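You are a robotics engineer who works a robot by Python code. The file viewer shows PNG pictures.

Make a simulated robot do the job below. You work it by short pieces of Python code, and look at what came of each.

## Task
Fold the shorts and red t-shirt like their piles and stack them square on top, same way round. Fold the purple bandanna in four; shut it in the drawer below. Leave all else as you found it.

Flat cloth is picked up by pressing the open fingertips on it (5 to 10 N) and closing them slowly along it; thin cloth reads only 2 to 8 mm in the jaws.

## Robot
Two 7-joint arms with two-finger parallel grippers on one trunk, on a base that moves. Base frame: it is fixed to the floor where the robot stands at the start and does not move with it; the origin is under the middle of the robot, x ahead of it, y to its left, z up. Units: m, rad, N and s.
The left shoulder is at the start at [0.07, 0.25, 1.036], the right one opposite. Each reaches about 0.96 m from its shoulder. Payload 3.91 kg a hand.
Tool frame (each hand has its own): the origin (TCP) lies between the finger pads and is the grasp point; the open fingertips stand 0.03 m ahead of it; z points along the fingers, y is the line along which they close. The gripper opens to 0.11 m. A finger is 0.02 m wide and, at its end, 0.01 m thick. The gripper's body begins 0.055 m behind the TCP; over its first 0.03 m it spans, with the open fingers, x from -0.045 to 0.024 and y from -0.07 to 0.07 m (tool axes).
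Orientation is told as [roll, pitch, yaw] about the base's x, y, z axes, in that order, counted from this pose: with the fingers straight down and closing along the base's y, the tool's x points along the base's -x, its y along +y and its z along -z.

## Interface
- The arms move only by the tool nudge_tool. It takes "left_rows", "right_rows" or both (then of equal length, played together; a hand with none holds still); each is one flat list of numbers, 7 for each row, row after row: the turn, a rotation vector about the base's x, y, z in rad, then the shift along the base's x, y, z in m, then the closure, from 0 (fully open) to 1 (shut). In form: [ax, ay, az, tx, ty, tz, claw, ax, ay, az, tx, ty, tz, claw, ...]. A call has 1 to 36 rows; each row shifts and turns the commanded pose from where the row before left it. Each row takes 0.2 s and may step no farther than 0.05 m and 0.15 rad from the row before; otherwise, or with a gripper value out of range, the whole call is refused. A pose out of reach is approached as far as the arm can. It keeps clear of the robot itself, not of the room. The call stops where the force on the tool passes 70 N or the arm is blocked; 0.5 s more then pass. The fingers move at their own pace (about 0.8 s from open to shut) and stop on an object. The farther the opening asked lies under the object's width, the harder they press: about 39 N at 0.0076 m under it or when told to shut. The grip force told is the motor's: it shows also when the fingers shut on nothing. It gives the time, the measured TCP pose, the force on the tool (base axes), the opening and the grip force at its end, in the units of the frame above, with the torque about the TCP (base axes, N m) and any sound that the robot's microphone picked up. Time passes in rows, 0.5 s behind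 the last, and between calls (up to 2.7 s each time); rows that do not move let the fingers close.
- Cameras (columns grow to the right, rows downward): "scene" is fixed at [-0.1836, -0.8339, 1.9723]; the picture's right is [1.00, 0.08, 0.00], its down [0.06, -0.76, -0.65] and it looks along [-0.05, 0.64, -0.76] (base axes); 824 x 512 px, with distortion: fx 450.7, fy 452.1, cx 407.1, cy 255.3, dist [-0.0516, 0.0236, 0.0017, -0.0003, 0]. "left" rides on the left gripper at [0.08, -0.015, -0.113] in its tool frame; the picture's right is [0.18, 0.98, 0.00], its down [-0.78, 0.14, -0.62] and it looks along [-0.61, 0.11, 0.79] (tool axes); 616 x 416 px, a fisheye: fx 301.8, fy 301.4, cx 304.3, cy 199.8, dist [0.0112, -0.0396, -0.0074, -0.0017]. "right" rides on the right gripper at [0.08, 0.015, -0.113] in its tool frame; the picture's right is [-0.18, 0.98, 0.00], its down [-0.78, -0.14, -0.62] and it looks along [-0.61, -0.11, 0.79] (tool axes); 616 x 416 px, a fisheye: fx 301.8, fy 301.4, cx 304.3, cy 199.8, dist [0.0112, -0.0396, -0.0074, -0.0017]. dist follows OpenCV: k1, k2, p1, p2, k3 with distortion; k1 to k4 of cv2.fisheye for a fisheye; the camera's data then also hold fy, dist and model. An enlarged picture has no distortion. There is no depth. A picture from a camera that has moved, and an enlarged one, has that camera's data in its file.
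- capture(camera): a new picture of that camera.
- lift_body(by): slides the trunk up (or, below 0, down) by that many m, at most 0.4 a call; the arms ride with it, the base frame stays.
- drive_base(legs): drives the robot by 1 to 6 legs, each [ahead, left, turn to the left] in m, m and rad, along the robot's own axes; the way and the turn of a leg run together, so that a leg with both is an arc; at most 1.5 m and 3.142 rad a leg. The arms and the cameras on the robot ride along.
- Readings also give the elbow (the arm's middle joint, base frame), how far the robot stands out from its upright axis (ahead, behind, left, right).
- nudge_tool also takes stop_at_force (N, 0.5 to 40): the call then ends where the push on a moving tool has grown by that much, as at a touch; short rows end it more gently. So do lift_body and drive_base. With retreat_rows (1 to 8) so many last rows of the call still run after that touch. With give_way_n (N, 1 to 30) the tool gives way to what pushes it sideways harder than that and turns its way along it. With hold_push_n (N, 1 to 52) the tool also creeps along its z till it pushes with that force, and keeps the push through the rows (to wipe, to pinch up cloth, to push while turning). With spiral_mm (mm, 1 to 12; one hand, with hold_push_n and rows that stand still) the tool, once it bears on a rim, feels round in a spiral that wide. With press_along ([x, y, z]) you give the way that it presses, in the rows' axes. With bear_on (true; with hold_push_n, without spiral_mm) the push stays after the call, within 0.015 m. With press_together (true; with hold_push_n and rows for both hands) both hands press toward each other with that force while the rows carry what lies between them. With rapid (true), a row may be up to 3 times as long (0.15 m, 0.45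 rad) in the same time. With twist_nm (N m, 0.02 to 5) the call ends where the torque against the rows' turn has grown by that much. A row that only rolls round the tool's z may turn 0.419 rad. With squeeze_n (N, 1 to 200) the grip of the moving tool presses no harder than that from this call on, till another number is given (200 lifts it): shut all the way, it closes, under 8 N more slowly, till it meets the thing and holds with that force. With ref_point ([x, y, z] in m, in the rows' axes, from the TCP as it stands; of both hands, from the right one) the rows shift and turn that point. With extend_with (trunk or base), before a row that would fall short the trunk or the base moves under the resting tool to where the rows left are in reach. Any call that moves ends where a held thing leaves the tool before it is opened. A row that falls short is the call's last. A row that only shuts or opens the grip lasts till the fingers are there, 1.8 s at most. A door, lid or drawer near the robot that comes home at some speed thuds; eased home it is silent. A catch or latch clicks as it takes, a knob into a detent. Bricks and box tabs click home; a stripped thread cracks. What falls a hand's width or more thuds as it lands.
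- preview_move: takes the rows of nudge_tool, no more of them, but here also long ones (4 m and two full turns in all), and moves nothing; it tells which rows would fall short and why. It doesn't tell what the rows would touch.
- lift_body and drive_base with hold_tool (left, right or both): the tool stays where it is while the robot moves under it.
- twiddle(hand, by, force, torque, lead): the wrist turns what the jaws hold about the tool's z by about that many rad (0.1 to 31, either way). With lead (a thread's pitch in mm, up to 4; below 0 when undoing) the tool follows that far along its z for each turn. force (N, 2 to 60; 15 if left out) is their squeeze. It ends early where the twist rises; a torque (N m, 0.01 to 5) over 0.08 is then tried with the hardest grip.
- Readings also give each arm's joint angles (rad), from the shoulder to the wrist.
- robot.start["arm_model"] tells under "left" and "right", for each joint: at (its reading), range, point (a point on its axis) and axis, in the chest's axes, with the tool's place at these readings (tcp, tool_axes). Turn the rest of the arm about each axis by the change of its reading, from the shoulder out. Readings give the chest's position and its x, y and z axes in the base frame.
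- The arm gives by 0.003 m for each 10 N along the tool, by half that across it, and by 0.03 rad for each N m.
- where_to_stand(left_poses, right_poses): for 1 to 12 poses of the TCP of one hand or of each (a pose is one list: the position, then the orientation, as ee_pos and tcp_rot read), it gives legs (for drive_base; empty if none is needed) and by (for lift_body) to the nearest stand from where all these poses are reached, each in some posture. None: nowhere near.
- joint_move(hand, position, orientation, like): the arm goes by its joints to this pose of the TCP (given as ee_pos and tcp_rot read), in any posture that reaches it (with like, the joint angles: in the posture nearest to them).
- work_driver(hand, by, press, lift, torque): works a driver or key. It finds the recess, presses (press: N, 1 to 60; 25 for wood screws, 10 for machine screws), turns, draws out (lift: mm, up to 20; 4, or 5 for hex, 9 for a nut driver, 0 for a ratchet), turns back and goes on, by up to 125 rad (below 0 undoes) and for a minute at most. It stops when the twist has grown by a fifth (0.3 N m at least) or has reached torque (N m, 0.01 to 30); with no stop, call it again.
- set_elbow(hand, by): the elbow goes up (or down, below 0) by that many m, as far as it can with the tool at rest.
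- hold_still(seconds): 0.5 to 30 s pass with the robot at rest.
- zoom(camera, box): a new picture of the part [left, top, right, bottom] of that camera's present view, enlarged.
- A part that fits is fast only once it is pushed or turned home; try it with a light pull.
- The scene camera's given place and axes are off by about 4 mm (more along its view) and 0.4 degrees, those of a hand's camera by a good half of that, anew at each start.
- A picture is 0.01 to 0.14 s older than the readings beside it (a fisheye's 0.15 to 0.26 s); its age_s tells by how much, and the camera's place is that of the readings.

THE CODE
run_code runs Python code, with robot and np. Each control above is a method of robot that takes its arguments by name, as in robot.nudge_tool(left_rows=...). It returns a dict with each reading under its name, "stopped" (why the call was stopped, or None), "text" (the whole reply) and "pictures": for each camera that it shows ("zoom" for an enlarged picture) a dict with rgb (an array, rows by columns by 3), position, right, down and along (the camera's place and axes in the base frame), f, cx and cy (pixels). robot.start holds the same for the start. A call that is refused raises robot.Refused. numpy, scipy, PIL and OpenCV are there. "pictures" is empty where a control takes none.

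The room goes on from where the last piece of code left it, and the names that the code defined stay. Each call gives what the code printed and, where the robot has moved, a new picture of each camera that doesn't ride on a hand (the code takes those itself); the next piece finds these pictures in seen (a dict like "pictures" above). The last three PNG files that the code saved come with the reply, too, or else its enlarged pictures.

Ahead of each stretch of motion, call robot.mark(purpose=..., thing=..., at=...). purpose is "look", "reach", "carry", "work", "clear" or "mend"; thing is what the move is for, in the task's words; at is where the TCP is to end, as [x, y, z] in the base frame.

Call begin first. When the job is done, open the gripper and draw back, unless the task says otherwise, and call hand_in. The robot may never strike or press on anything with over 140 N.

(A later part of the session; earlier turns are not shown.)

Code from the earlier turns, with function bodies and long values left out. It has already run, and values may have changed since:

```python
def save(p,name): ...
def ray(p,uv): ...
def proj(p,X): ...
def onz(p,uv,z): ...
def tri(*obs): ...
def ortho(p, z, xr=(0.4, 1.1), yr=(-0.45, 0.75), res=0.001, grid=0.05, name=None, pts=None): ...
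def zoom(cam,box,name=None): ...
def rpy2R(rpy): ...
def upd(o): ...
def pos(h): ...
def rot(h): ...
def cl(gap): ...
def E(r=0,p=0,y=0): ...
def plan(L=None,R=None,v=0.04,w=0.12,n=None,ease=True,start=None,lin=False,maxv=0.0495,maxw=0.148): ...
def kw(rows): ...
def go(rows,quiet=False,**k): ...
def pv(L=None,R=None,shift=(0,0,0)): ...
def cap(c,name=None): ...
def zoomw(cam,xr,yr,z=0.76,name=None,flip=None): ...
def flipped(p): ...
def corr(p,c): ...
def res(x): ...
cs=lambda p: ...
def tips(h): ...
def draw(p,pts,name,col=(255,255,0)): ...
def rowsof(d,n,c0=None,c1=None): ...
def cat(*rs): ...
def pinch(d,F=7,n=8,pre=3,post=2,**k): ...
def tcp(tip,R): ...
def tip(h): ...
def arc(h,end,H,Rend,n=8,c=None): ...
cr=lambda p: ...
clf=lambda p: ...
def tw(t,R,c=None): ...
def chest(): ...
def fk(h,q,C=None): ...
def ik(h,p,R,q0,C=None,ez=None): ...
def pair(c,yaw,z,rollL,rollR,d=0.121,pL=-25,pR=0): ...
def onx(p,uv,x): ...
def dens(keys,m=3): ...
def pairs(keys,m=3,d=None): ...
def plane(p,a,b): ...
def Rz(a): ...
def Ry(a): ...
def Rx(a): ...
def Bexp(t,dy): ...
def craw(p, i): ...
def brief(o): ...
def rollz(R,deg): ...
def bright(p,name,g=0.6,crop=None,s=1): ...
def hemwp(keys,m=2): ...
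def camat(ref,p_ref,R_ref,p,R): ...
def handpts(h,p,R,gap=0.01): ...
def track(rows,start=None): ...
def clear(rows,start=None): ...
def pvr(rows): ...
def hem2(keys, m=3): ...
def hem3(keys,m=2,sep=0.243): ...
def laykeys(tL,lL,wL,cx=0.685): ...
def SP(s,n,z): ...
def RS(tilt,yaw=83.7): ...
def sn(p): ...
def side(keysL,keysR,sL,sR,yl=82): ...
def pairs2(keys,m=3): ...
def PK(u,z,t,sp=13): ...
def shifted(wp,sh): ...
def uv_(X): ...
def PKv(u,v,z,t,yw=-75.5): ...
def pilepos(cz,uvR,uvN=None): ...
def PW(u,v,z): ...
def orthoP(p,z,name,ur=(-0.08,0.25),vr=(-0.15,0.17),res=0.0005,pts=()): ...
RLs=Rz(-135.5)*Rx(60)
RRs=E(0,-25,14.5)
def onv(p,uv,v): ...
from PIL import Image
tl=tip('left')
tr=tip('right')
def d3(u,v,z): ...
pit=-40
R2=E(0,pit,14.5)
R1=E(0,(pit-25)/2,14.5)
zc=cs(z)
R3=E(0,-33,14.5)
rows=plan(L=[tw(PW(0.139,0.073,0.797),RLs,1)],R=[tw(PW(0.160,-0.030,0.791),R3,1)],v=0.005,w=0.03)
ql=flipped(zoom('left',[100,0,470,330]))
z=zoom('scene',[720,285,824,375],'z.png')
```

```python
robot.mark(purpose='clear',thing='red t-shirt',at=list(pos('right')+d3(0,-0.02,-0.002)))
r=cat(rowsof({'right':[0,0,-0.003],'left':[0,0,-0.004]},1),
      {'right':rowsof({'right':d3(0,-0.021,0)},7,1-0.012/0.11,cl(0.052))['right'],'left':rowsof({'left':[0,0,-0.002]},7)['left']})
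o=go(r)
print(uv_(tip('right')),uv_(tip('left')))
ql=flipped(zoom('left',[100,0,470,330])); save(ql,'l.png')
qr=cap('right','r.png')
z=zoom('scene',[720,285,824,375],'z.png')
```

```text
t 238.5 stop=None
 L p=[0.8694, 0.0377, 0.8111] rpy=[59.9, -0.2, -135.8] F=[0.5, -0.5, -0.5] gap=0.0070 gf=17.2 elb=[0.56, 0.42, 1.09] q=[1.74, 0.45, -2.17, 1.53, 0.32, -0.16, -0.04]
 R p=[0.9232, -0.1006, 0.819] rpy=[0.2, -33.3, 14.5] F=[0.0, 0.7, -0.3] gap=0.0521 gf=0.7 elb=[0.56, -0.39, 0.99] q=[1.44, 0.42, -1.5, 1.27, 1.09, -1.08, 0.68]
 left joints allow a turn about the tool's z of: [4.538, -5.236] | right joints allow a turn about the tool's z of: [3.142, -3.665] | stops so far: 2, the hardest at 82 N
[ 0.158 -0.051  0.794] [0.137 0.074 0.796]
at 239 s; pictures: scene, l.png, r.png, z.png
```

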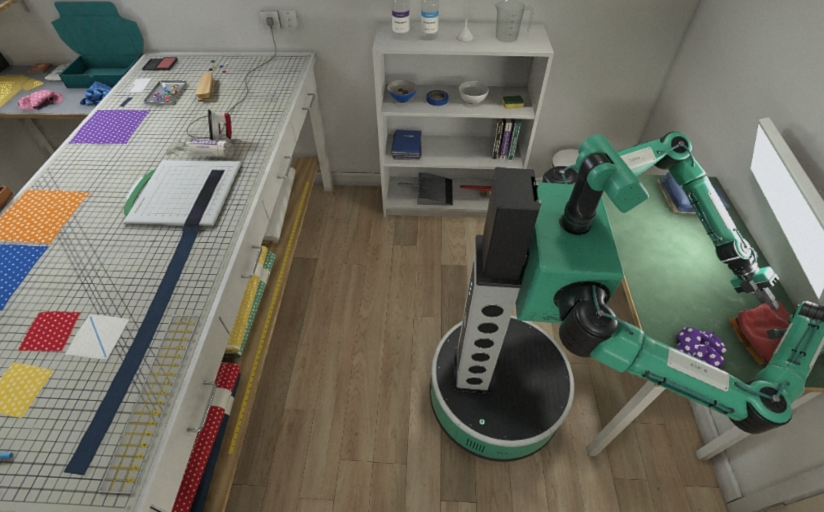

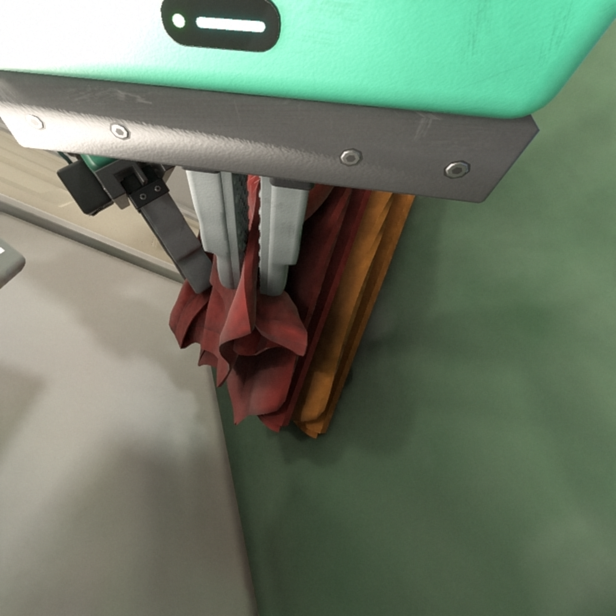

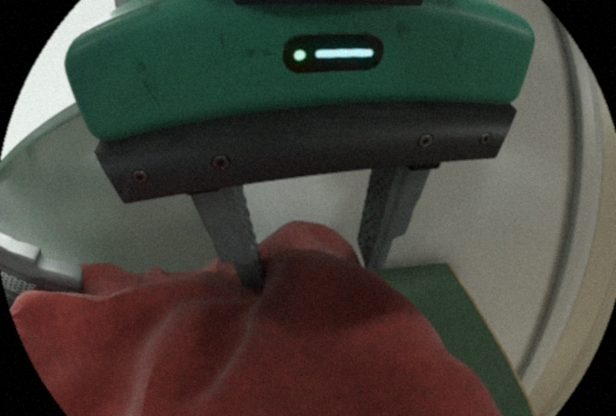

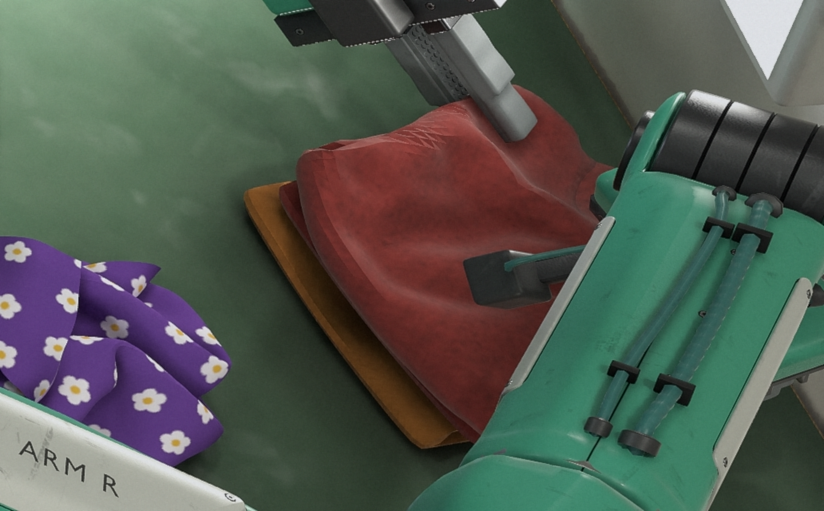

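```python
R4=E(0,-25,14.5)
rows=plan(R=[tw(PW(0.150,-0.053,0.82),R3,None),tw(PW(0.12,-0.06,0.87),R4,cl(0.03))],v=0.025)
clear(rows)
robot.mark(purpose='clear',thing='red t-shirt',at=list(tcp(PW(0.12,-0.06,0.87),R4)))
o=go(rows)
ql=flipped(zoom('left',[100,0,470,330])); save(ql,'l.png')
qr=flipped(zoom('right',[100,0,520,260])); save(qr,'r.png')
z=zoom('scene',[720,285,824,375],'z.png')
```

```text
right panel min 0.033 at row 5 (last 0.033); body over table 0.117
t 240.9 stop=None
 L p=[0.8694, 0.0377, 0.8111] rpy=[59.9, -0.3, -135.8] F=[0.2, -0.7, -0.7] gap=0.0070 gf=17.0 elb=[0.55, 0.42, 1.09] q=[1.75, 0.45, -2.17, 1.53, 0.33, -0.16, -0.03]
 R p=[0.8921, -0.1183, 0.8967] rpy=[0.0, -25.2, 14.3] F=[0.1, 0.2, -0.9] gap=0.0341 gf=0.0 elb=[0.55, -0.4, 1.03] q=[1.57, 0.46, -1.46, 1.33, 1.29, -1.31, 0.63]
 right joints allow a turn about the tool's z of: [2.443, -3.665] | stops so far: 2, the hardest at 82 N
at 241 s; pictures: scene, l.png, r.png, z.png
```

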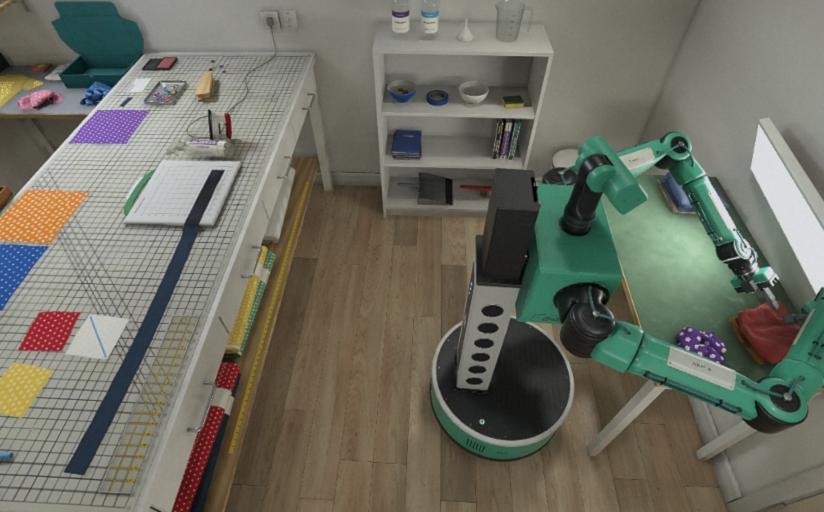

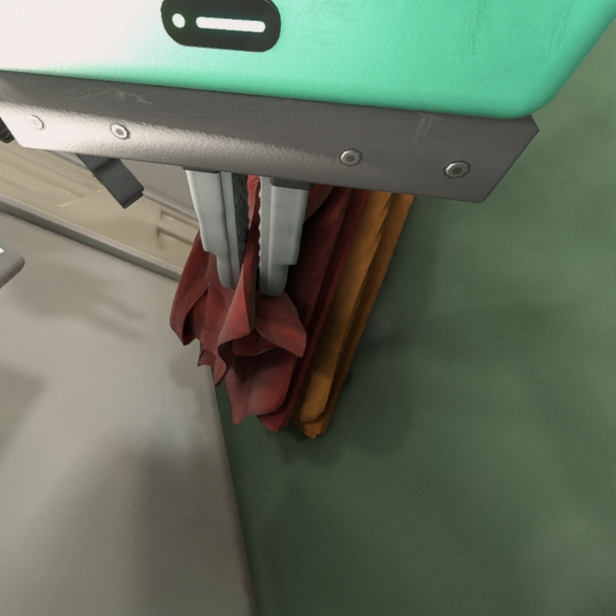

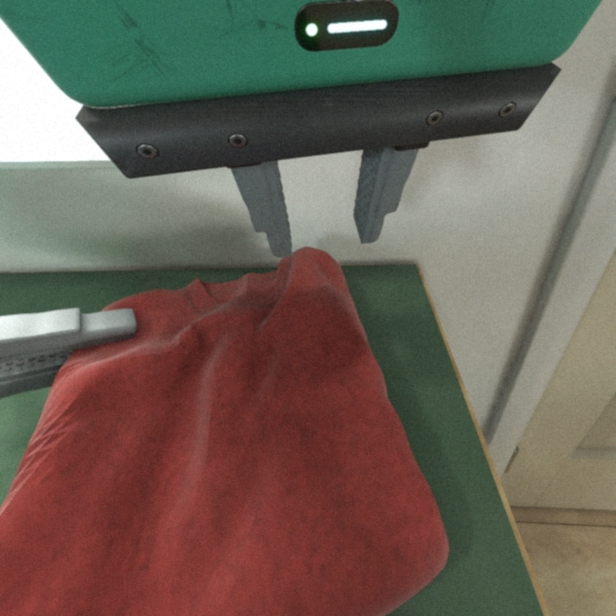

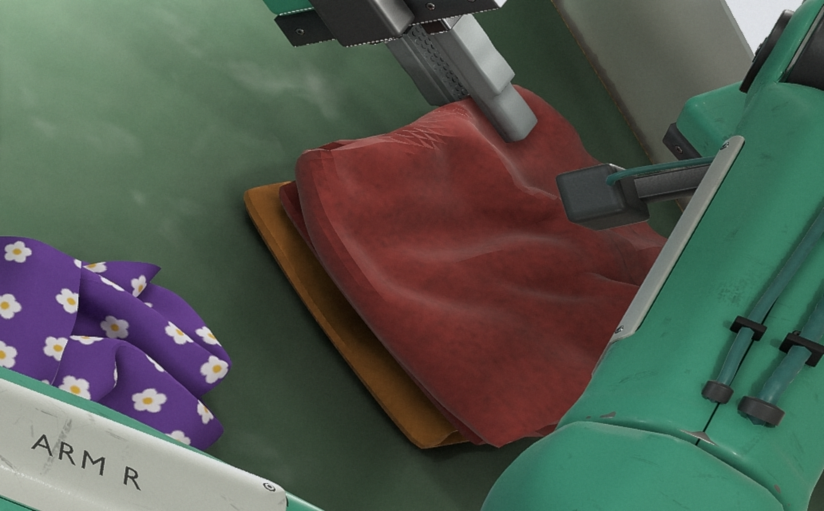

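```python
zc=cs(z)
orthoP(zc,0.785,'o.png',ur=(-0.05,0.25),vr=(-0.14,0.14),res=0.0005,pts=[(0.013,0.08),(0.013,-0.08),(0.2,0.08),(0.2,-0.08)])
pr=cap('right')
orthoP(pr,0.785,'o2.png',ur=(-0.05,0.25),vr=(-0.14,0.14),res=0.0005,pts=[(0.013,0.08),(0.013,-0.08),(0.2,0.08),(0.2,-0.08)])
a=Image.open('o.png'); b=Image.open('o2.png'); I=Image.new('RGB',(a.width*2,a.height)); I.paste(a,(0,0)); I.paste(b,(a.width,0)); I.save('oo.png')
q2=flipped(zoom('left',[280,90,420,250])); save(bright(q2) if False else q2,'l.png')
q3=flipped(zoom('right',[240,100,380,200])); save(q3,'r.png')
import os; os.remove('o.png'); os.remove('o2.png')
```

```text
at 241 s; pictures: oo.png, l.png, r.png
```

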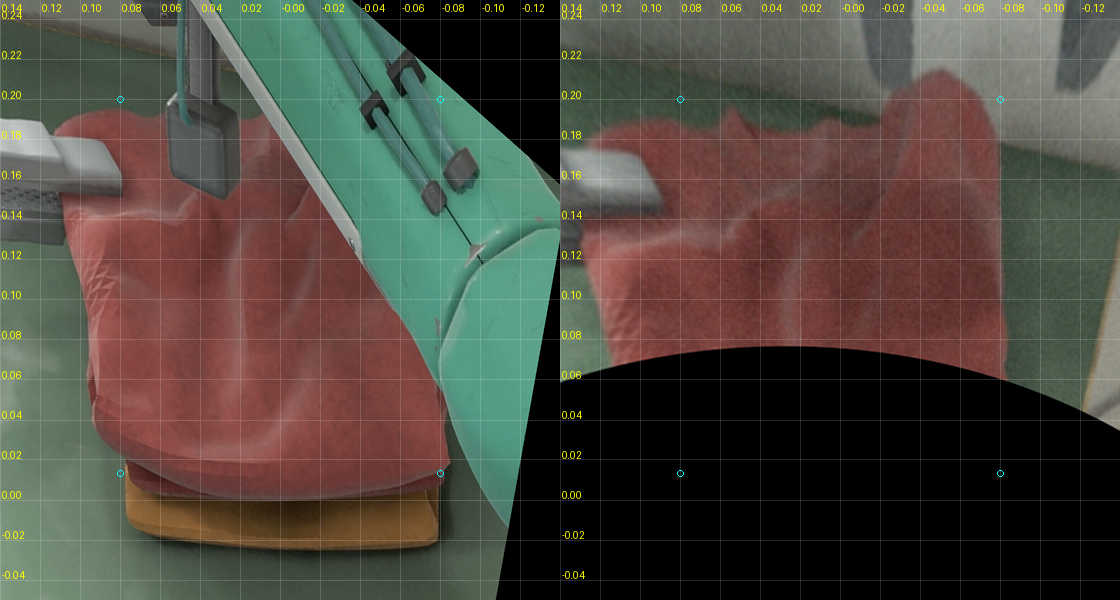

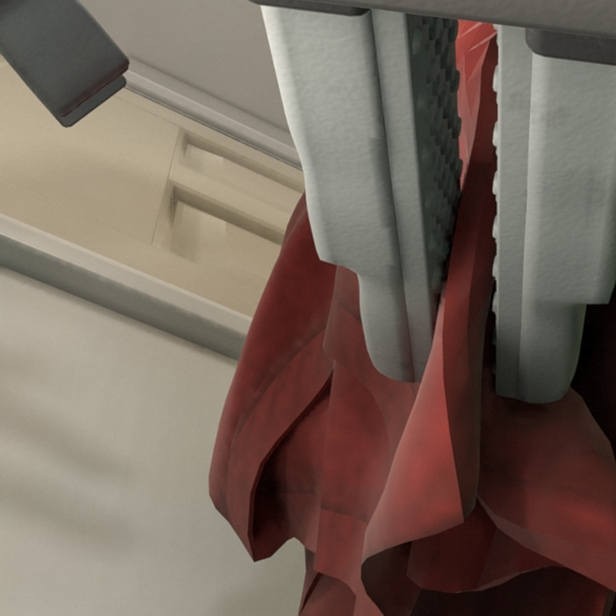

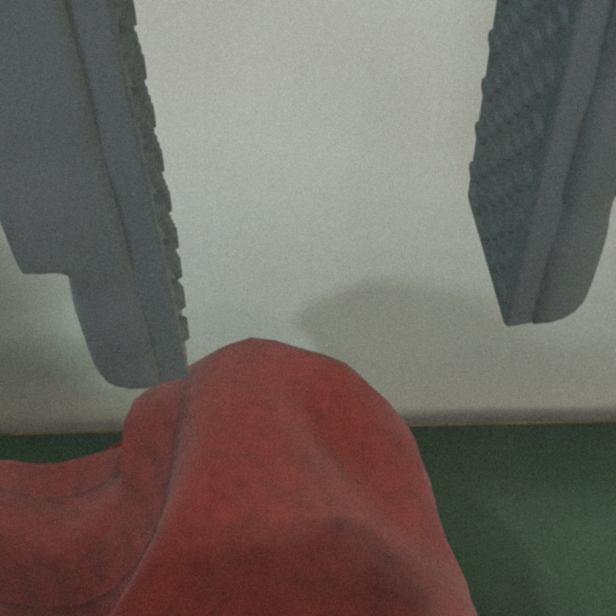

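```python
for a,b in [((255,340),(250,558)),((255,340),(210,490)),((330,362),(215,480)),((130,415),(255,560)),((185,378),(250,558))]:
    X,e=tri((q3,a),(q2,b)); print(a,b,uv_(X),e)
print(uv_(pr['position']),uv_(q2['position']))
```

```text
(255, 340) (250, 558) [ 0.21  -0.051  0.786] [0.0027, 0.0027]
(255, 340) (210, 490) [ 0.196 -0.05   0.801] [0.0002, 0.0002]
(330, 362) (215, 480) [ 0.195 -0.065  0.796] [0.0026, 0.0026]
(130, 415) (255, 560) [ 0.2   -0.022  0.788] [0.0032, 0.0032]
(185, 378) (250, 558) [ 0.204 -0.035  0.788] [0.0005, 0.0005]
[-0.014 -0.044  0.965] [0.143 0.228 0.855]
at 241 s; pictures: none, as the robot has not moved
```

```python
R5=E(0,-45,14.5)
rows=plan(R=[tw(PW(0.172,-0.047,0.835),R5,cl(0.014)),tw(PW(0.182,-0.047,0.812),R5,cl(0.014))],v=0.025,w=0.1)
ok=pvr(rows)
if ok:
    robot.mark(purpose='work',thing='red t-shirt',at=list(tcp(PW(0.182,-0.05,0.792),R5)))
    o=go(rows,quiet=True)
    o=go(rowsof({'right':d3(0,-0.004,-0.024)},6),stop_at_force=3)
    print(uv_(tip('right')))
ql=flipped(zoom('left',[240,60,440,280])); save(ql,'l.png')
qr=cap('right','r.png')
```

```text
6 rows: every row is in reach
right panel min 0.033 at row 2 (last 0.034); body over table 0.091
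t 244.5 stop=stopped in row 6 (right hand): the force on the tool changed by as much as was asked; the commanded pose now lies on the row's line, as far along as the tool got
 L p=[0.8693, 0.0376, 0.8111] rpy=[59.9, -0.3, -135.8] F=[0.3, -0.5, -0.8] gap=0.0070 gf=17.1 elb=[0.55, 0.42, 1.09] q=[1.75, 0.45, -2.17, 1.53, 0.33, -0.16, -0.03]
 R p=[0.9406, -0.0945, 0.8181] rpy=[-0.4, -45.2, 14.5] F=[0.1, 0.2, 0.9] gap=0.0132 gf=0.0 elb=[0.55, -0.4, 0.98] q=[1.41, 0.44, -1.51, 1.32, 0.88, -0.92, 0.83]
 right joints allow a turn about the tool's z of: [3.142, -4.363] | stops so far: 2, the hardest at 82 N | stopped in row 6 (right hand): the force on the tool changed by as much as was asked; the commanded pose now lies on the row's line, as far along as the tool got
[ 0.182 -0.049  0.797]
at 245 s; pictures: scene, l.png, r.png
```

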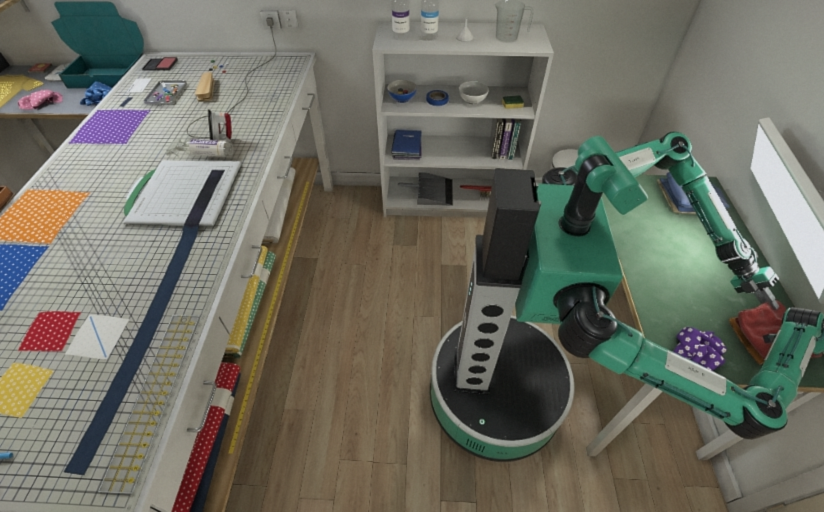

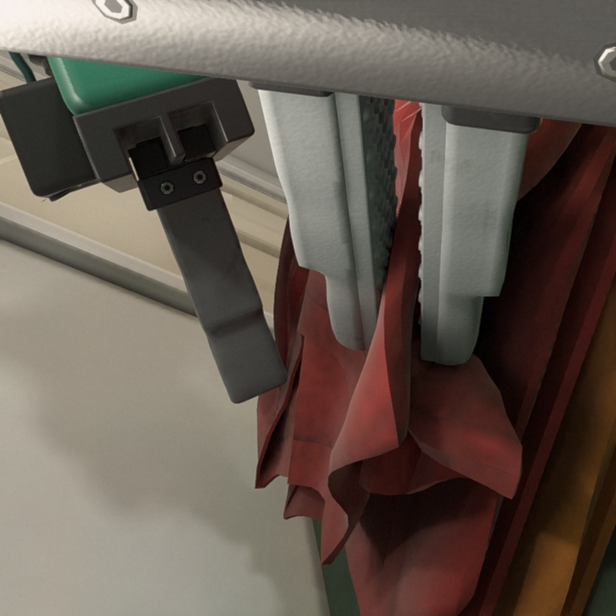

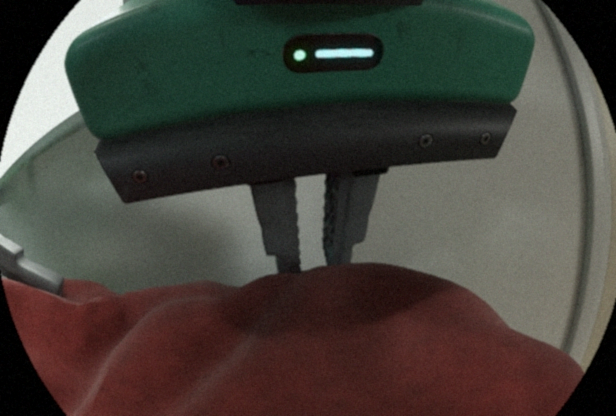

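```python
robot.mark(purpose='clear',thing='red t-shirt',at=list(tcp(PW(0.137,0.14,0.80),RLs)))
tr=tip('right')
rows=plan(L=[tw(PW(0.137,0.077,0.793),RLs,cl(0.014)),tw(PW(0.137,0.090,0.784),RLs,cl(0.046)),tw(PW(0.137,0.093,0.783),RLs,cl(0.054)),tw(PW(0.137,0.135,0.795),RLs,cl(0.054))],
          R=[tw(tr+d3(0,-0.004,-0.001),R5,None),tw(tr+d3(0,-0.010,-0.001),R5,None),tw(tr+d3(0,-0.011,0),R5,None),tw(tr+d3(-0.008,-0.012,0.03),R5,None)],v=0.006,n=None)
clear(rows); print(len(rows['left']))
o=go(rows)
ql=flipped(zoom('left',[100,0,470,330])); save(ql,'l.png')
qr=cap('right','r.png')
```

```text
left panel min 0.065 at row 1 (last 0.082); body over table 0.019
right panel min 0.035 at row 12 (last 0.035); body over table 0.075
13
t 247.4 stop=None
 L p=[0.8535, 0.0974, 0.8098] rpy=[60.1, 0.1, -135.6] F=[0.3, -0.7, -0.8] gap=0.0541 gf=0.1 elb=[0.53, 0.47, 1.09] q=[1.76, 0.6, -2.18, 1.62, 0.28, -0.13, -0.07]
 R p=[0.9364, -0.1084, 0.8478] rpy=[0.4, -44.7, 14.4] F=[-0.3, 0.4, -1.0] gap=0.0132 gf=0.0 elb=[0.55, -0.41, 0.99] q=[1.44, 0.48, -1.48, 1.35, 0.94, -0.95, 0.78]
 left joints allow a turn about the tool's z of: [4.538, -5.236] | right joints allow a turn about the tool's z of: [3.142, -4.189] | stops so far: 2, the hardest at 82 N
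at 247 s; pictures: scene, l.png, r.png
```

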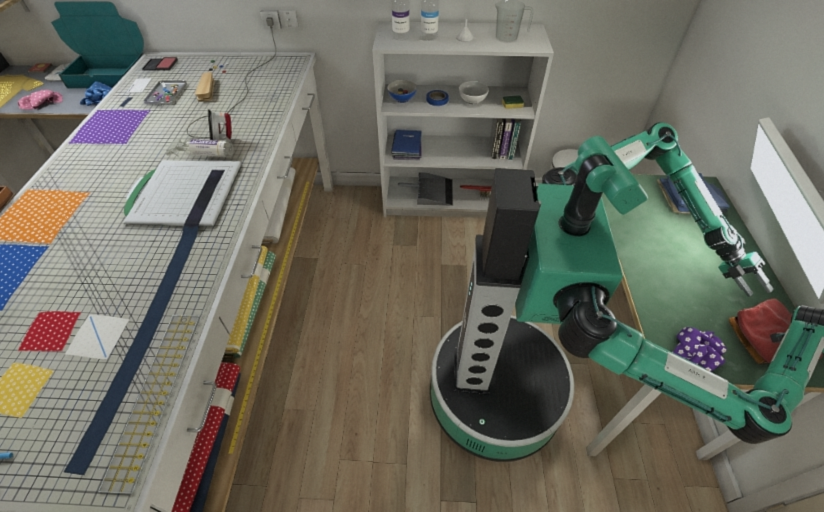

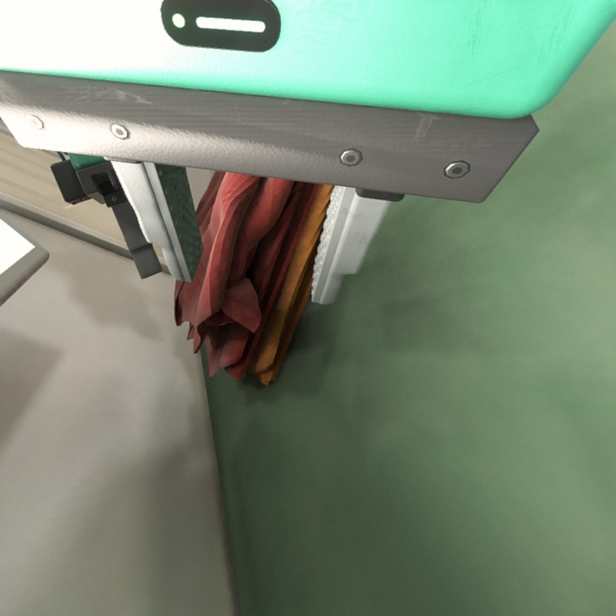

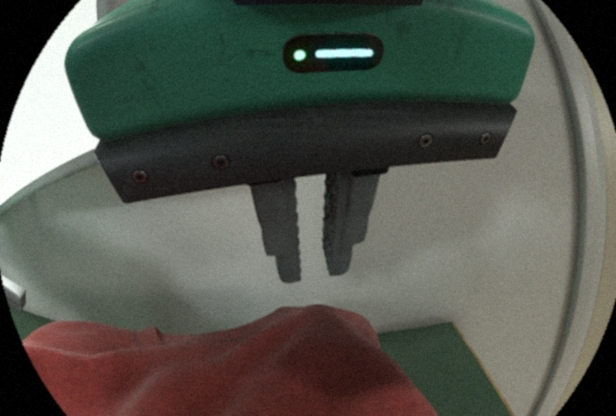

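```python
RA=E(0,10,10); LA=E(0,5,-90)
rows=plan(L=[(np.array([0.80,0.125,0.86]),Rz(-125)*Rx(45),None),(np.array([0.66,0.08,0.93]),LA,cl(0.045))],
          R=[(np.array([0.87,-0.12,0.90]),E(0,-30,14),None),(np.array([0.66,-0.16,0.94]),RA,cl(0.045))],v=0.04,w=0.13)
pvr(rows)
```

```text
12 rows: every row is in reach
left panel min 0.086 at row 1 (last 0.121); body over table 0.043
right panel min 0.038 at row 1 (last 0.121); body over table 0.123
at 247 s; pictures: scene
```

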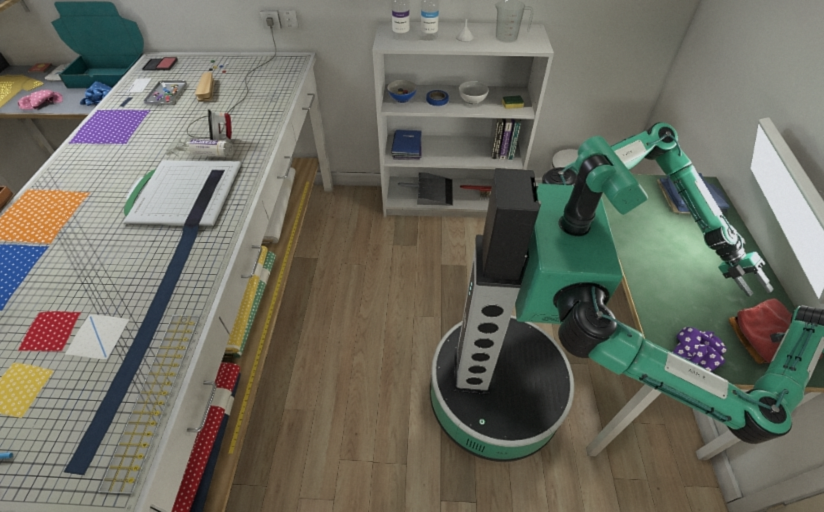

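```python
zb0=cs(zoom('scene',[655,310,755,385]))
robot.mark(purpose='reach',thing='purple bandanna',at=[0.66,-0.16,0.94])
o=go(rows)
z=zoom('scene',[660,270,824,390],'z.png')
pl=cap('left','l.png'); pr=cap('right','r.png')
a=Image.open('l.png'); b=Image.open('r.png'); I=Image.new('RGB',(a.width*2,a.height)); I.paste(a,(0,0)); I.paste(b,(a.width,0)); I.save('lr.png')
save(zb0,'zb.png'); save(z,'z.png')
```

```text
t 251.1 stop=None
 L p=[0.6599, 0.0803, 0.9302] rpy=[0.0, 5.1, -89.9] F=[0.3, -0.4, -0.6] gap=0.0451 gf=0.0 elb=[0.5, 0.37, 1.26] q=[2.25, 0.32, -2.19, 1.8, 2.13, -1.22, -0.42]
 R p=[0.6598, -0.1598, 0.9394] rpy=[0.0, 9.9, 10.2] F=[0.0, -0.4, 0.0] gap=0.0436 gf=0.0 elb=[0.51, -0.48, 1.08] q=[1.71, 0.66, -1.5, 1.78, 1.85, -1.8, 0.97]
 left joints allow a turn about the tool's z of: [2.618, -3.665] | right joints allow a turn about the tool's z of: [2.094, -4.014] | stops so far: 2, the hardest at 82 N
at 251 s; pictures: scene, lr.png, zb.png, z.png
```

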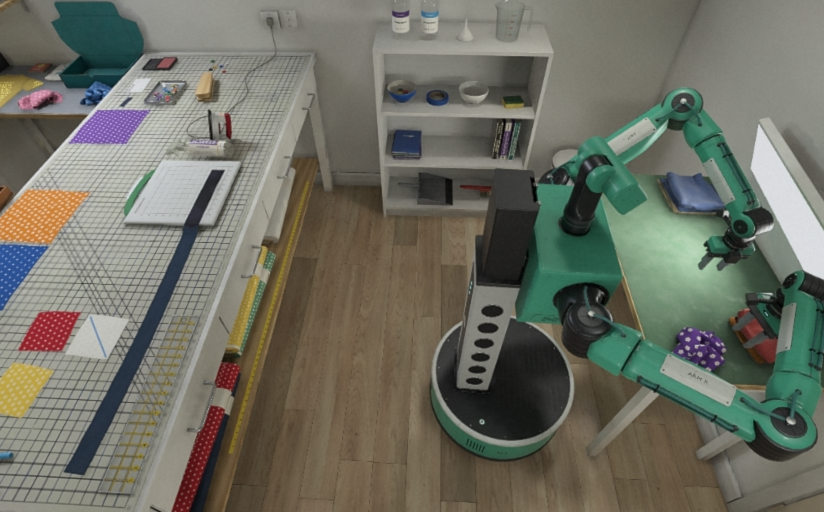

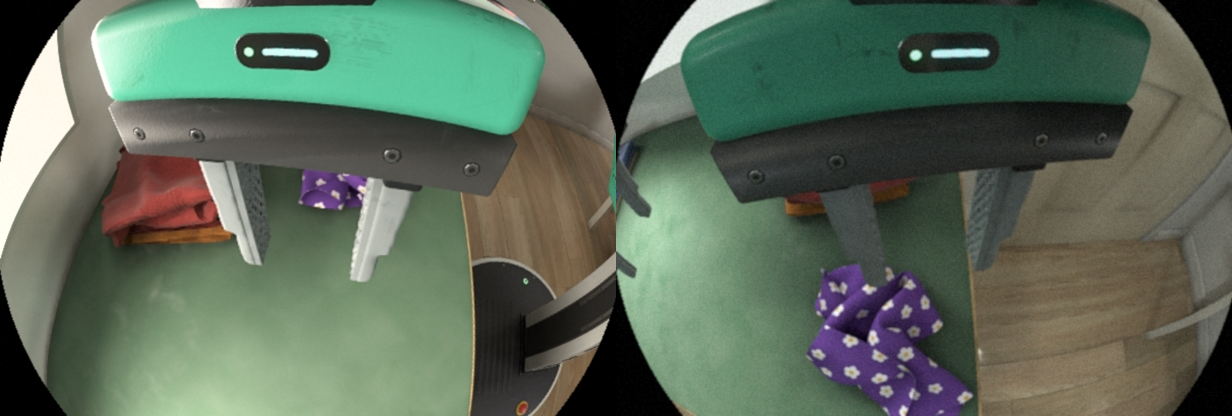

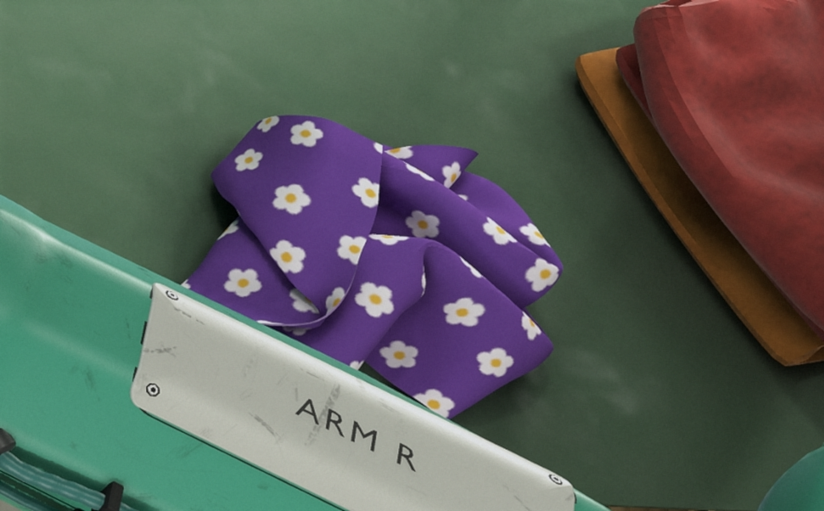

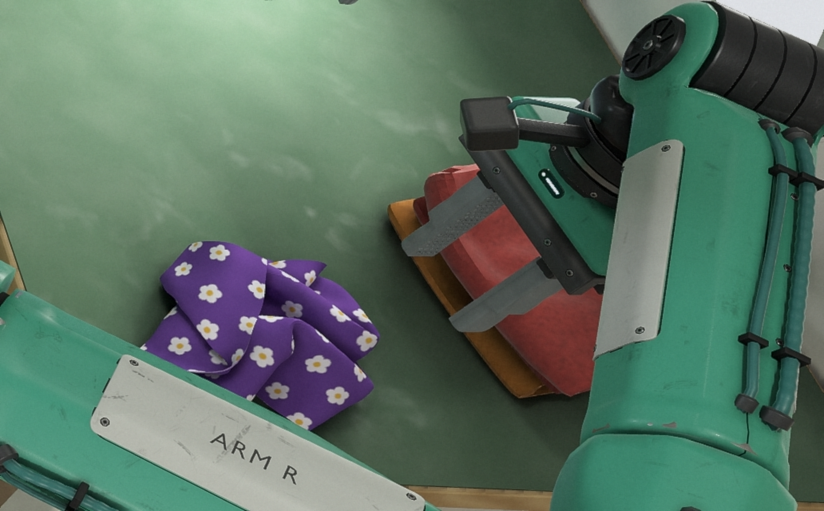

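```python
qs=flipped(zoom('left',[370,150,530,290])); save(bright(qs) if False else qs,'a.png')
qb=flipped(zoom('right',[245,0,435,170])); 
im=np.asarray(qb['rgb']).astype(np.float32)/255; Image.fromarray((255*im**0.7).astype(np.uint8)).save('b.png')
ql=flipped(zoom('left',[230,185,330,265])); save(ql,'c.png')
```

```text
at 251 s; pictures: a.png, b.png, c.png
```

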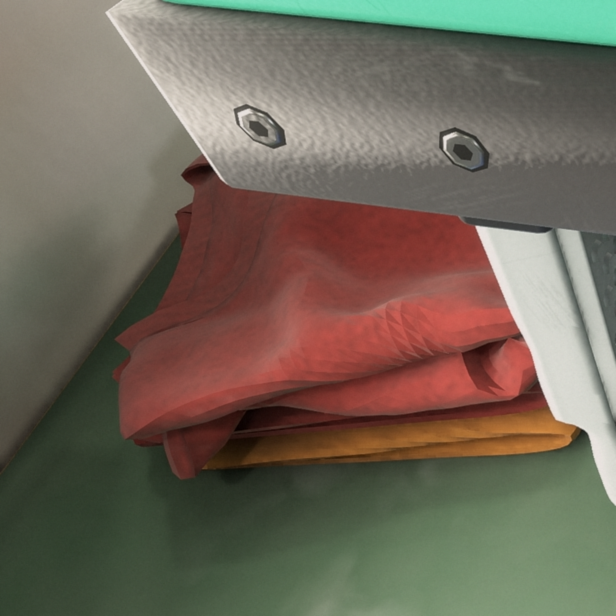

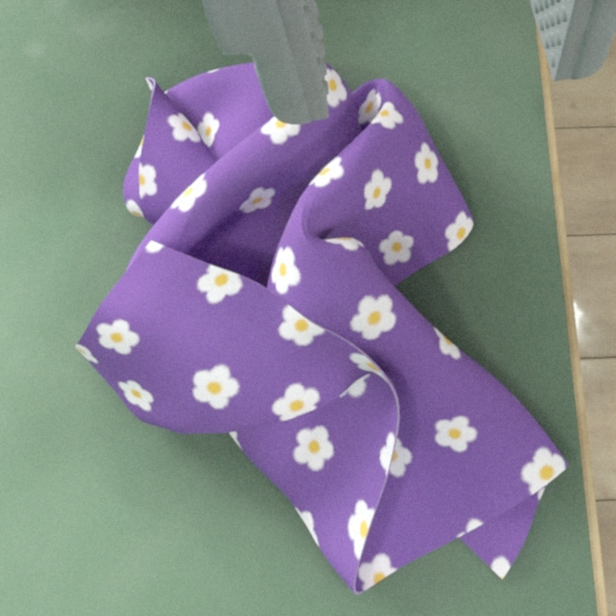

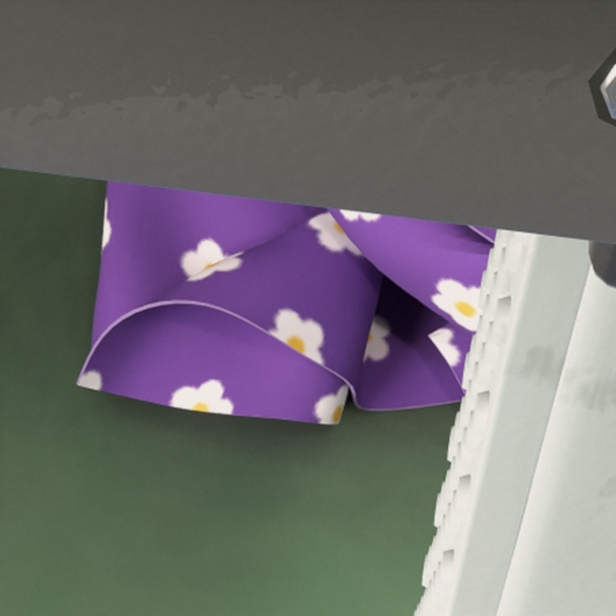

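```python
def g07(q,name,g=0.75):
    im=np.asarray(q['rgb']).astype(np.float32)/255; Image.fromarray((255*im**g).astype(np.uint8)).save(name)
q1=flipped(zoom('right',[250,0,360,100])); g07(q1,'a.png')
q2=flipped(zoom('right',[320,60,430,170])); g07(q2,'b.png')
ortho(qb,0.745,xr=(0.48,0.76),yr=(-0.24,0.02),res=0.0004,grid=0.02,name='c.png')
im=np.asarray(Image.open('c.png')).astype(np.float32)/255; Image.fromarray((255*im**0.75).astype(np.uint8)).save('c.png')
```

```text
at 251 s; pictures: a.png, b.png, c.png
```

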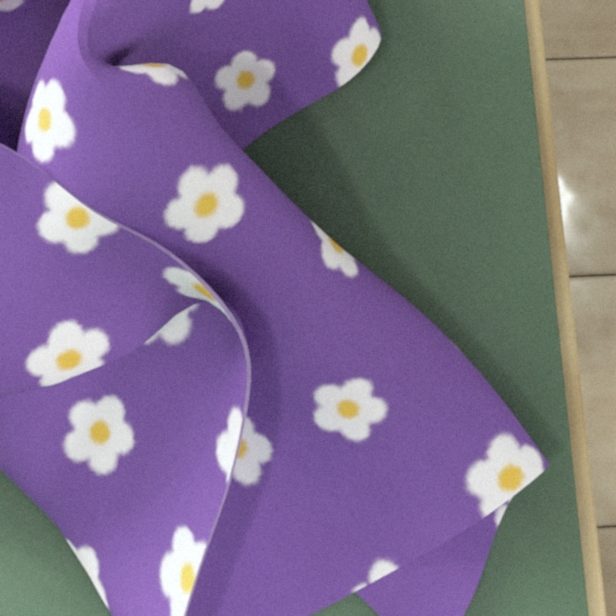

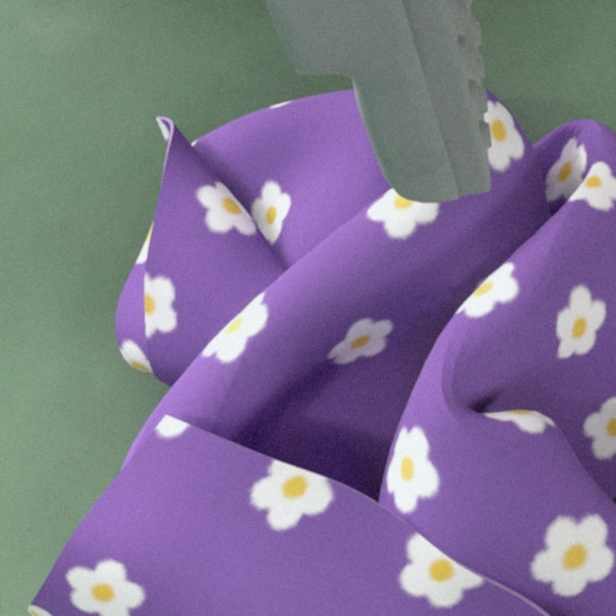

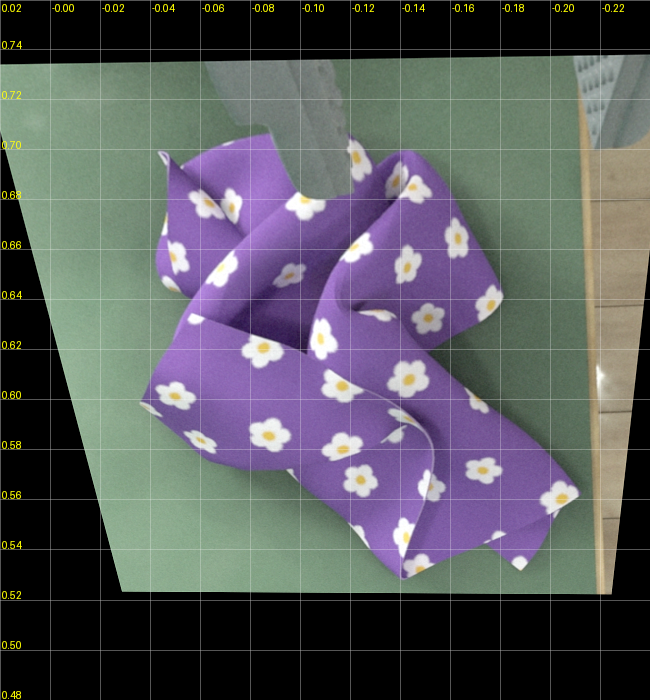

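```python
zs=cs(zoom('scene',[672,320,732,360])); g07(zs,'a.png',0.8)
qlz=flipped(zoom('left',[235,200,295,250])); g07(qlz,'c.png',0.7)
print(zs['rgb'].shape,qlz['rgb'].shape)
for nm,a,b in [('A',(163,415),(381,145)),('fl1',(293,487),(367,193)),('fl2',(441,570),(351,250)),('fl3',(103,592),(305,134)),('edgefold',(30,606),(263,117))]:
    print(nm,tri((q2,a),(zb0,b)))
for nm,a,b in [('fl4',(216,386),(292,198)),('fl5',(296,404),(288,256)),('fl6',(137,394),(247,160)),('fl7',(314,447),(243,282)),('ridge1',(190,192),(420,172)),('ridge2',(282,125),(499,230)),('C1',(150,78),(478,150))]:
    print(nm,tri((qb,a),(zb0,b)))
print('B',onz(qb,[(503,578),(565,465),(358,592),(460,538),(540,495)],0.743))
```

```text
(511, 824, 3) (616, 616, 3)
A (array([ 0.6298, -0.0741,  0.7969]), [0.0021, 0.0021])
fl1 (array([ 0.6186, -0.0969,  0.7921]), [0.0018, 0.0018])
fl2 (array([ 0.6058, -0.123 ,  0.7863]), [0.0017, 0.0017])
fl3 (array([ 0.602 , -0.0672,  0.7914]), [0.002, 0.002])
edgefold (array([ 0.5996, -0.0472,  0.7714]), [0.0013, 0.0013])
fl4 (array([ 0.5886, -0.0984,  0.7866]), [0.0018, 0.0018])
fl5 (array([ 0.5835, -0.1224,  0.7771]), [0.0019, 0.0019])
fl6 (array([ 0.5856, -0.0698,  0.7704]), [0.0017, 0.0017])
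fl7 (array([ 0.5704, -0.1272,  0.7603]), [0.0018, 0.0018])
ridge1 (array([ 0.646 , -0.0833,  0.7911]), [0.0022, 0.0022])
ridge2 (array([ 0.6689, -0.1118,  0.7922]), [0.0018, 0.0018])
C1 (array([ 0.6934, -0.0543,  0.7668]), [0.002, 0.002])
B [[ 0.53165788 -0.18868356  0.743     ]
 [ 0.56242756 -0.21162735  0.743     ]
 [ 0.52831824 -0.14126989  0.743     ]
 [ 0.54222691 -0.1746824   0.743     ]
 [ 0.5539124  -0.20233065  0.743     ]]
at 251 s; pictures: a.png, c.png
```

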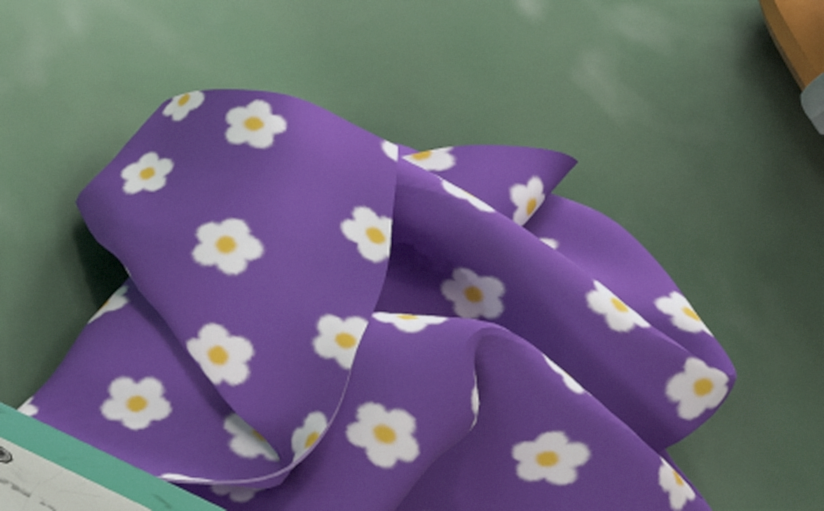

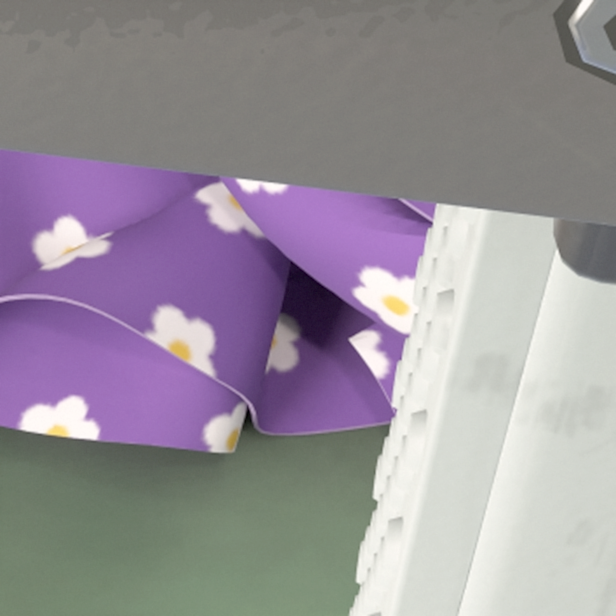

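```python
def poly(P,n=200):
    P=np.array(P,float); s=np.r_[0,np.cumsum(np.linalg.norm(np.diff(P,axis=0),axis=1))]; t=np.linspace(0,s[-1],n)
    return np.c_[np.interp(t,s,P[:,0]),np.interp(t,s,P[:,1])]
def curve3(pa,A,pb,B,off=None):
    Bp=poly(B); db=ray(pb,Bp); out=[]
    for a in A:
        da=ray(pa,[a])[0]; n=np.cross(da,db); n/=np.linalg.norm(n,axis=1)[:,None]
        e=n@(pb['position']-pa['position']); k=np.argmin(abs(e-(off or 0)))
        X,er=tri((pa,a),(pb,Bp[k])); out.append(X); print(a,Bp[k].round(),X,round(e[k],4))
    return np.array(out)
da=ray(q2,[(163,415)])[0]; db=ray(zs,[(397,148)])[0]; n=np.cross(da,db); n/=np.linalg.norm(n); off=n@(zs['position']-q2['position']); print(off)
EA=curve3(q2,[(163,415),(142,443),(120,472),(95,508),(70,548),(48,580),(30,606)],zs,[(397,148),(350,122),(310,103),(280,94),(230,89),(185,90),(165,100)],off)
EB=curve3(q2,[(163,415),(230,440),(300,466),(380,503),(440,548),(520,593)],zs,[(397,148),(395,200),(389,260),(374,315),(355,365),(335,420),(300,460)],off)
uvl=proj(qlz,EA); print(uvl.round())
```

```text
0.004897309849450873
(163, 415) [397. 148.] [ 0.63   -0.0743  0.7967] 0.0049
(142, 443) [374. 135.] [ 0.6252 -0.0718  0.7976] 0.0048
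(120, 472) [351. 123.] [ 0.6204 -0.0692  0.7986] 0.0048
(95, 508) [323. 109.] [ 0.6147 -0.0663  0.7993] 0.0048
(70, 548) [292.  98.] [ 0.6086 -0.0634  0.7991] 0.0049
(48, 580) [256.  92.] [ 0.6039 -0.059   0.7942] 0.0049
(30, 606) [216.  89.] [ 0.6    -0.0539  0.7863] 0.0049
(163, 415) [397. 148.] [ 0.63   -0.0743  0.7967] 0.0049
(230, 440) [395. 193.] [ 0.6261 -0.0862  0.7953] 0.0049
(300, 466) [391. 244.] [ 0.6223 -0.0983  0.7923] 0.0049
(380, 503) [377. 304.] [ 0.6168 -0.1121  0.7875] 0.0049
(440, 548) [363. 344.] [ 0.6097 -0.1234  0.788 ] 0.0049
(520, 593) [339. 408.] [ 0.6028 -0.1373  0.7814] 0.0048
[[414. 187.]
 [448. 200.]
 [481. 214.]
 [522. 232.]
 [564. 254.]
 [590. 305.]
 [605. 371.]]
at 251 s; pictures: none, as the robot has not moved
```

```python
LB=Rz(-175)*Rx(55)
rows=plan(L=[tw(np.array([0.625,0.025,0.82]),LB,cl(0.06))],v=0.035,w=0.14)
ok=pvr(rows)
if ok:
    robot.mark(purpose='reach',thing='purple bandanna',at=list(tcp(np.array([0.625,0.025,0.82]),LB)))
    o=go(rows)
    pl=cap('left','l.png')
    q3=zoomw('left',(0.57,0.70),(-0.10,-0.03),0.775); g07(q3,'a.png',0.7)
```

```text
15 rows: every row is in reach
left panel min 0.127 at row 1 (last 0.212); body over table 0.066
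t 255.2 stop=None
 L p=[0.6229, 0.0496, 0.8373] rpy=[55.0, 0.0, -174.8] F=[0.4, -0.7, -0.6] gap=0.0594 gf=0.1 elb=[0.48, 0.54, 1.04] q=[1.63, 0.83, -1.88, 2.07, 1.95, -0.41, -2.14]
 R p=[0.6596, -0.1588, 0.9398] rpy=[-0.1, 9.9, 10.2] F=[0.1, 0.1, 0.1] gap=0.0436 gf=0.0 elb=[0.51, -0.48, 1.08] q=[1.71, 0.66, -1.5, 1.78, 1.85, -1.8, 0.97]
 left joints allow a turn about the tool's z of: [0.873, -5.934] | stops so far: 2, the hardest at 82 N
at 255 s; pictures: scene, l.png, a.png
```

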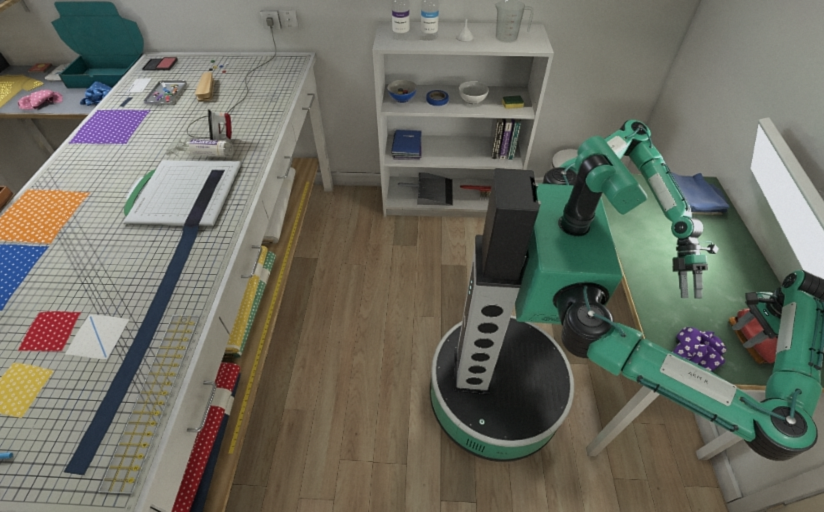

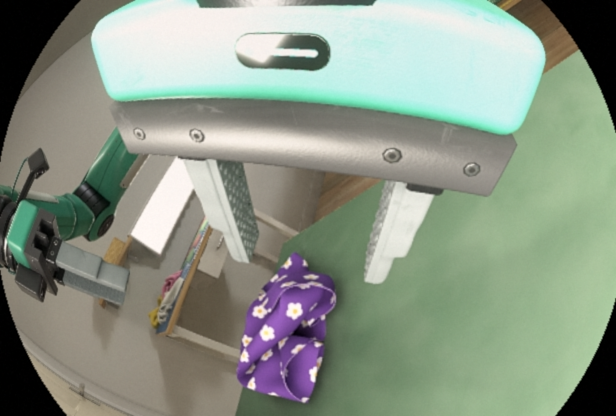

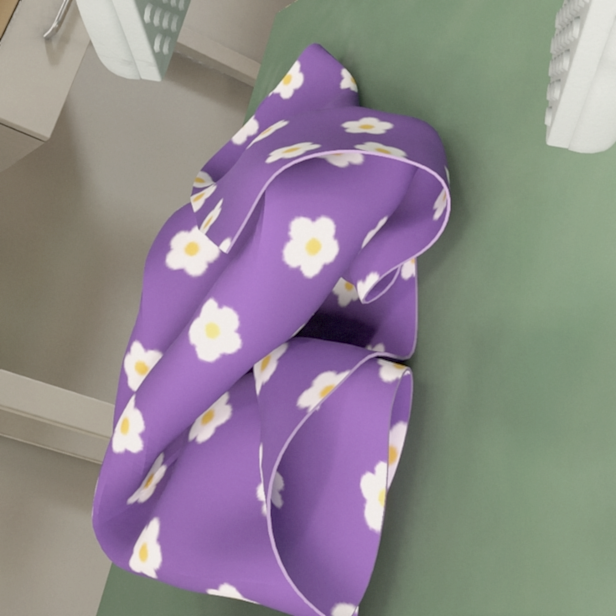

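```python
uv=proj(pl,np.array([[0.622,-0.072,0.795]]))[0]; print(uv)
q4=flipped(zoom('left',[uv[0]-35,uv[1]-35,uv[0]+35,uv[1]+35])); g07(q4,'a.png',0.9)
print('A',tri((q3,(222,252)),(q2,(163,415))),tri((q3,(222,252)),(zs,(397,148))))
HA=[(222,252),(240,230),(265,185),(285,165),(315,154),(360,151),(400,159),(430,175),(448,200),(445,225),(425,250),(395,268)]
X=curve3(q2,[(163,415),(142,443),(120,472),(95,508),(70,548),(48,580),(30,606)],q3,HA[:9],0)
print('ridge flowers')
print(tri((q3,(214,330)),(q2,(236,326))), tri((q3,(128,427)),(q2,(403,205))))
```

```text
[341.98903605 120.6197718 ]
A (array([ 0.6332, -0.0724,  0.7946]), [0.0043, 0.0043]) (array([ 0.6352, -0.0747,  0.7933]), [0.0019, 0.0019])
(163, 415) [245. 222.] [ 0.6293 -0.0708  0.7925] 0.0001
(142, 443) [255. 202.] [ 0.6247 -0.0679  0.7925] -0.0001
(120, 472) [267. 183.] [ 0.6199 -0.0648  0.7923] -0.0
(95, 508) [292. 162.] [ 0.6143 -0.0606  0.7893] 0.0001
(70, 548) [437. 185.] [ 0.6092 -0.0456  0.7558] -0.0
(48, 580) [400. 159.] [ 0.6049 -0.0472  0.7668] -0.0032
(30, 606) [400. 159.] [ 0.6029 -0.0459  0.7674] -0.008
ridge flowers
(array([ 0.6495, -0.0806,  0.7869]), [0.0038, 0.0038]) (array([ 0.6726, -0.1098,  0.7888]), [0.0041, 0.0041])
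at 255 s; pictures: a.png
```

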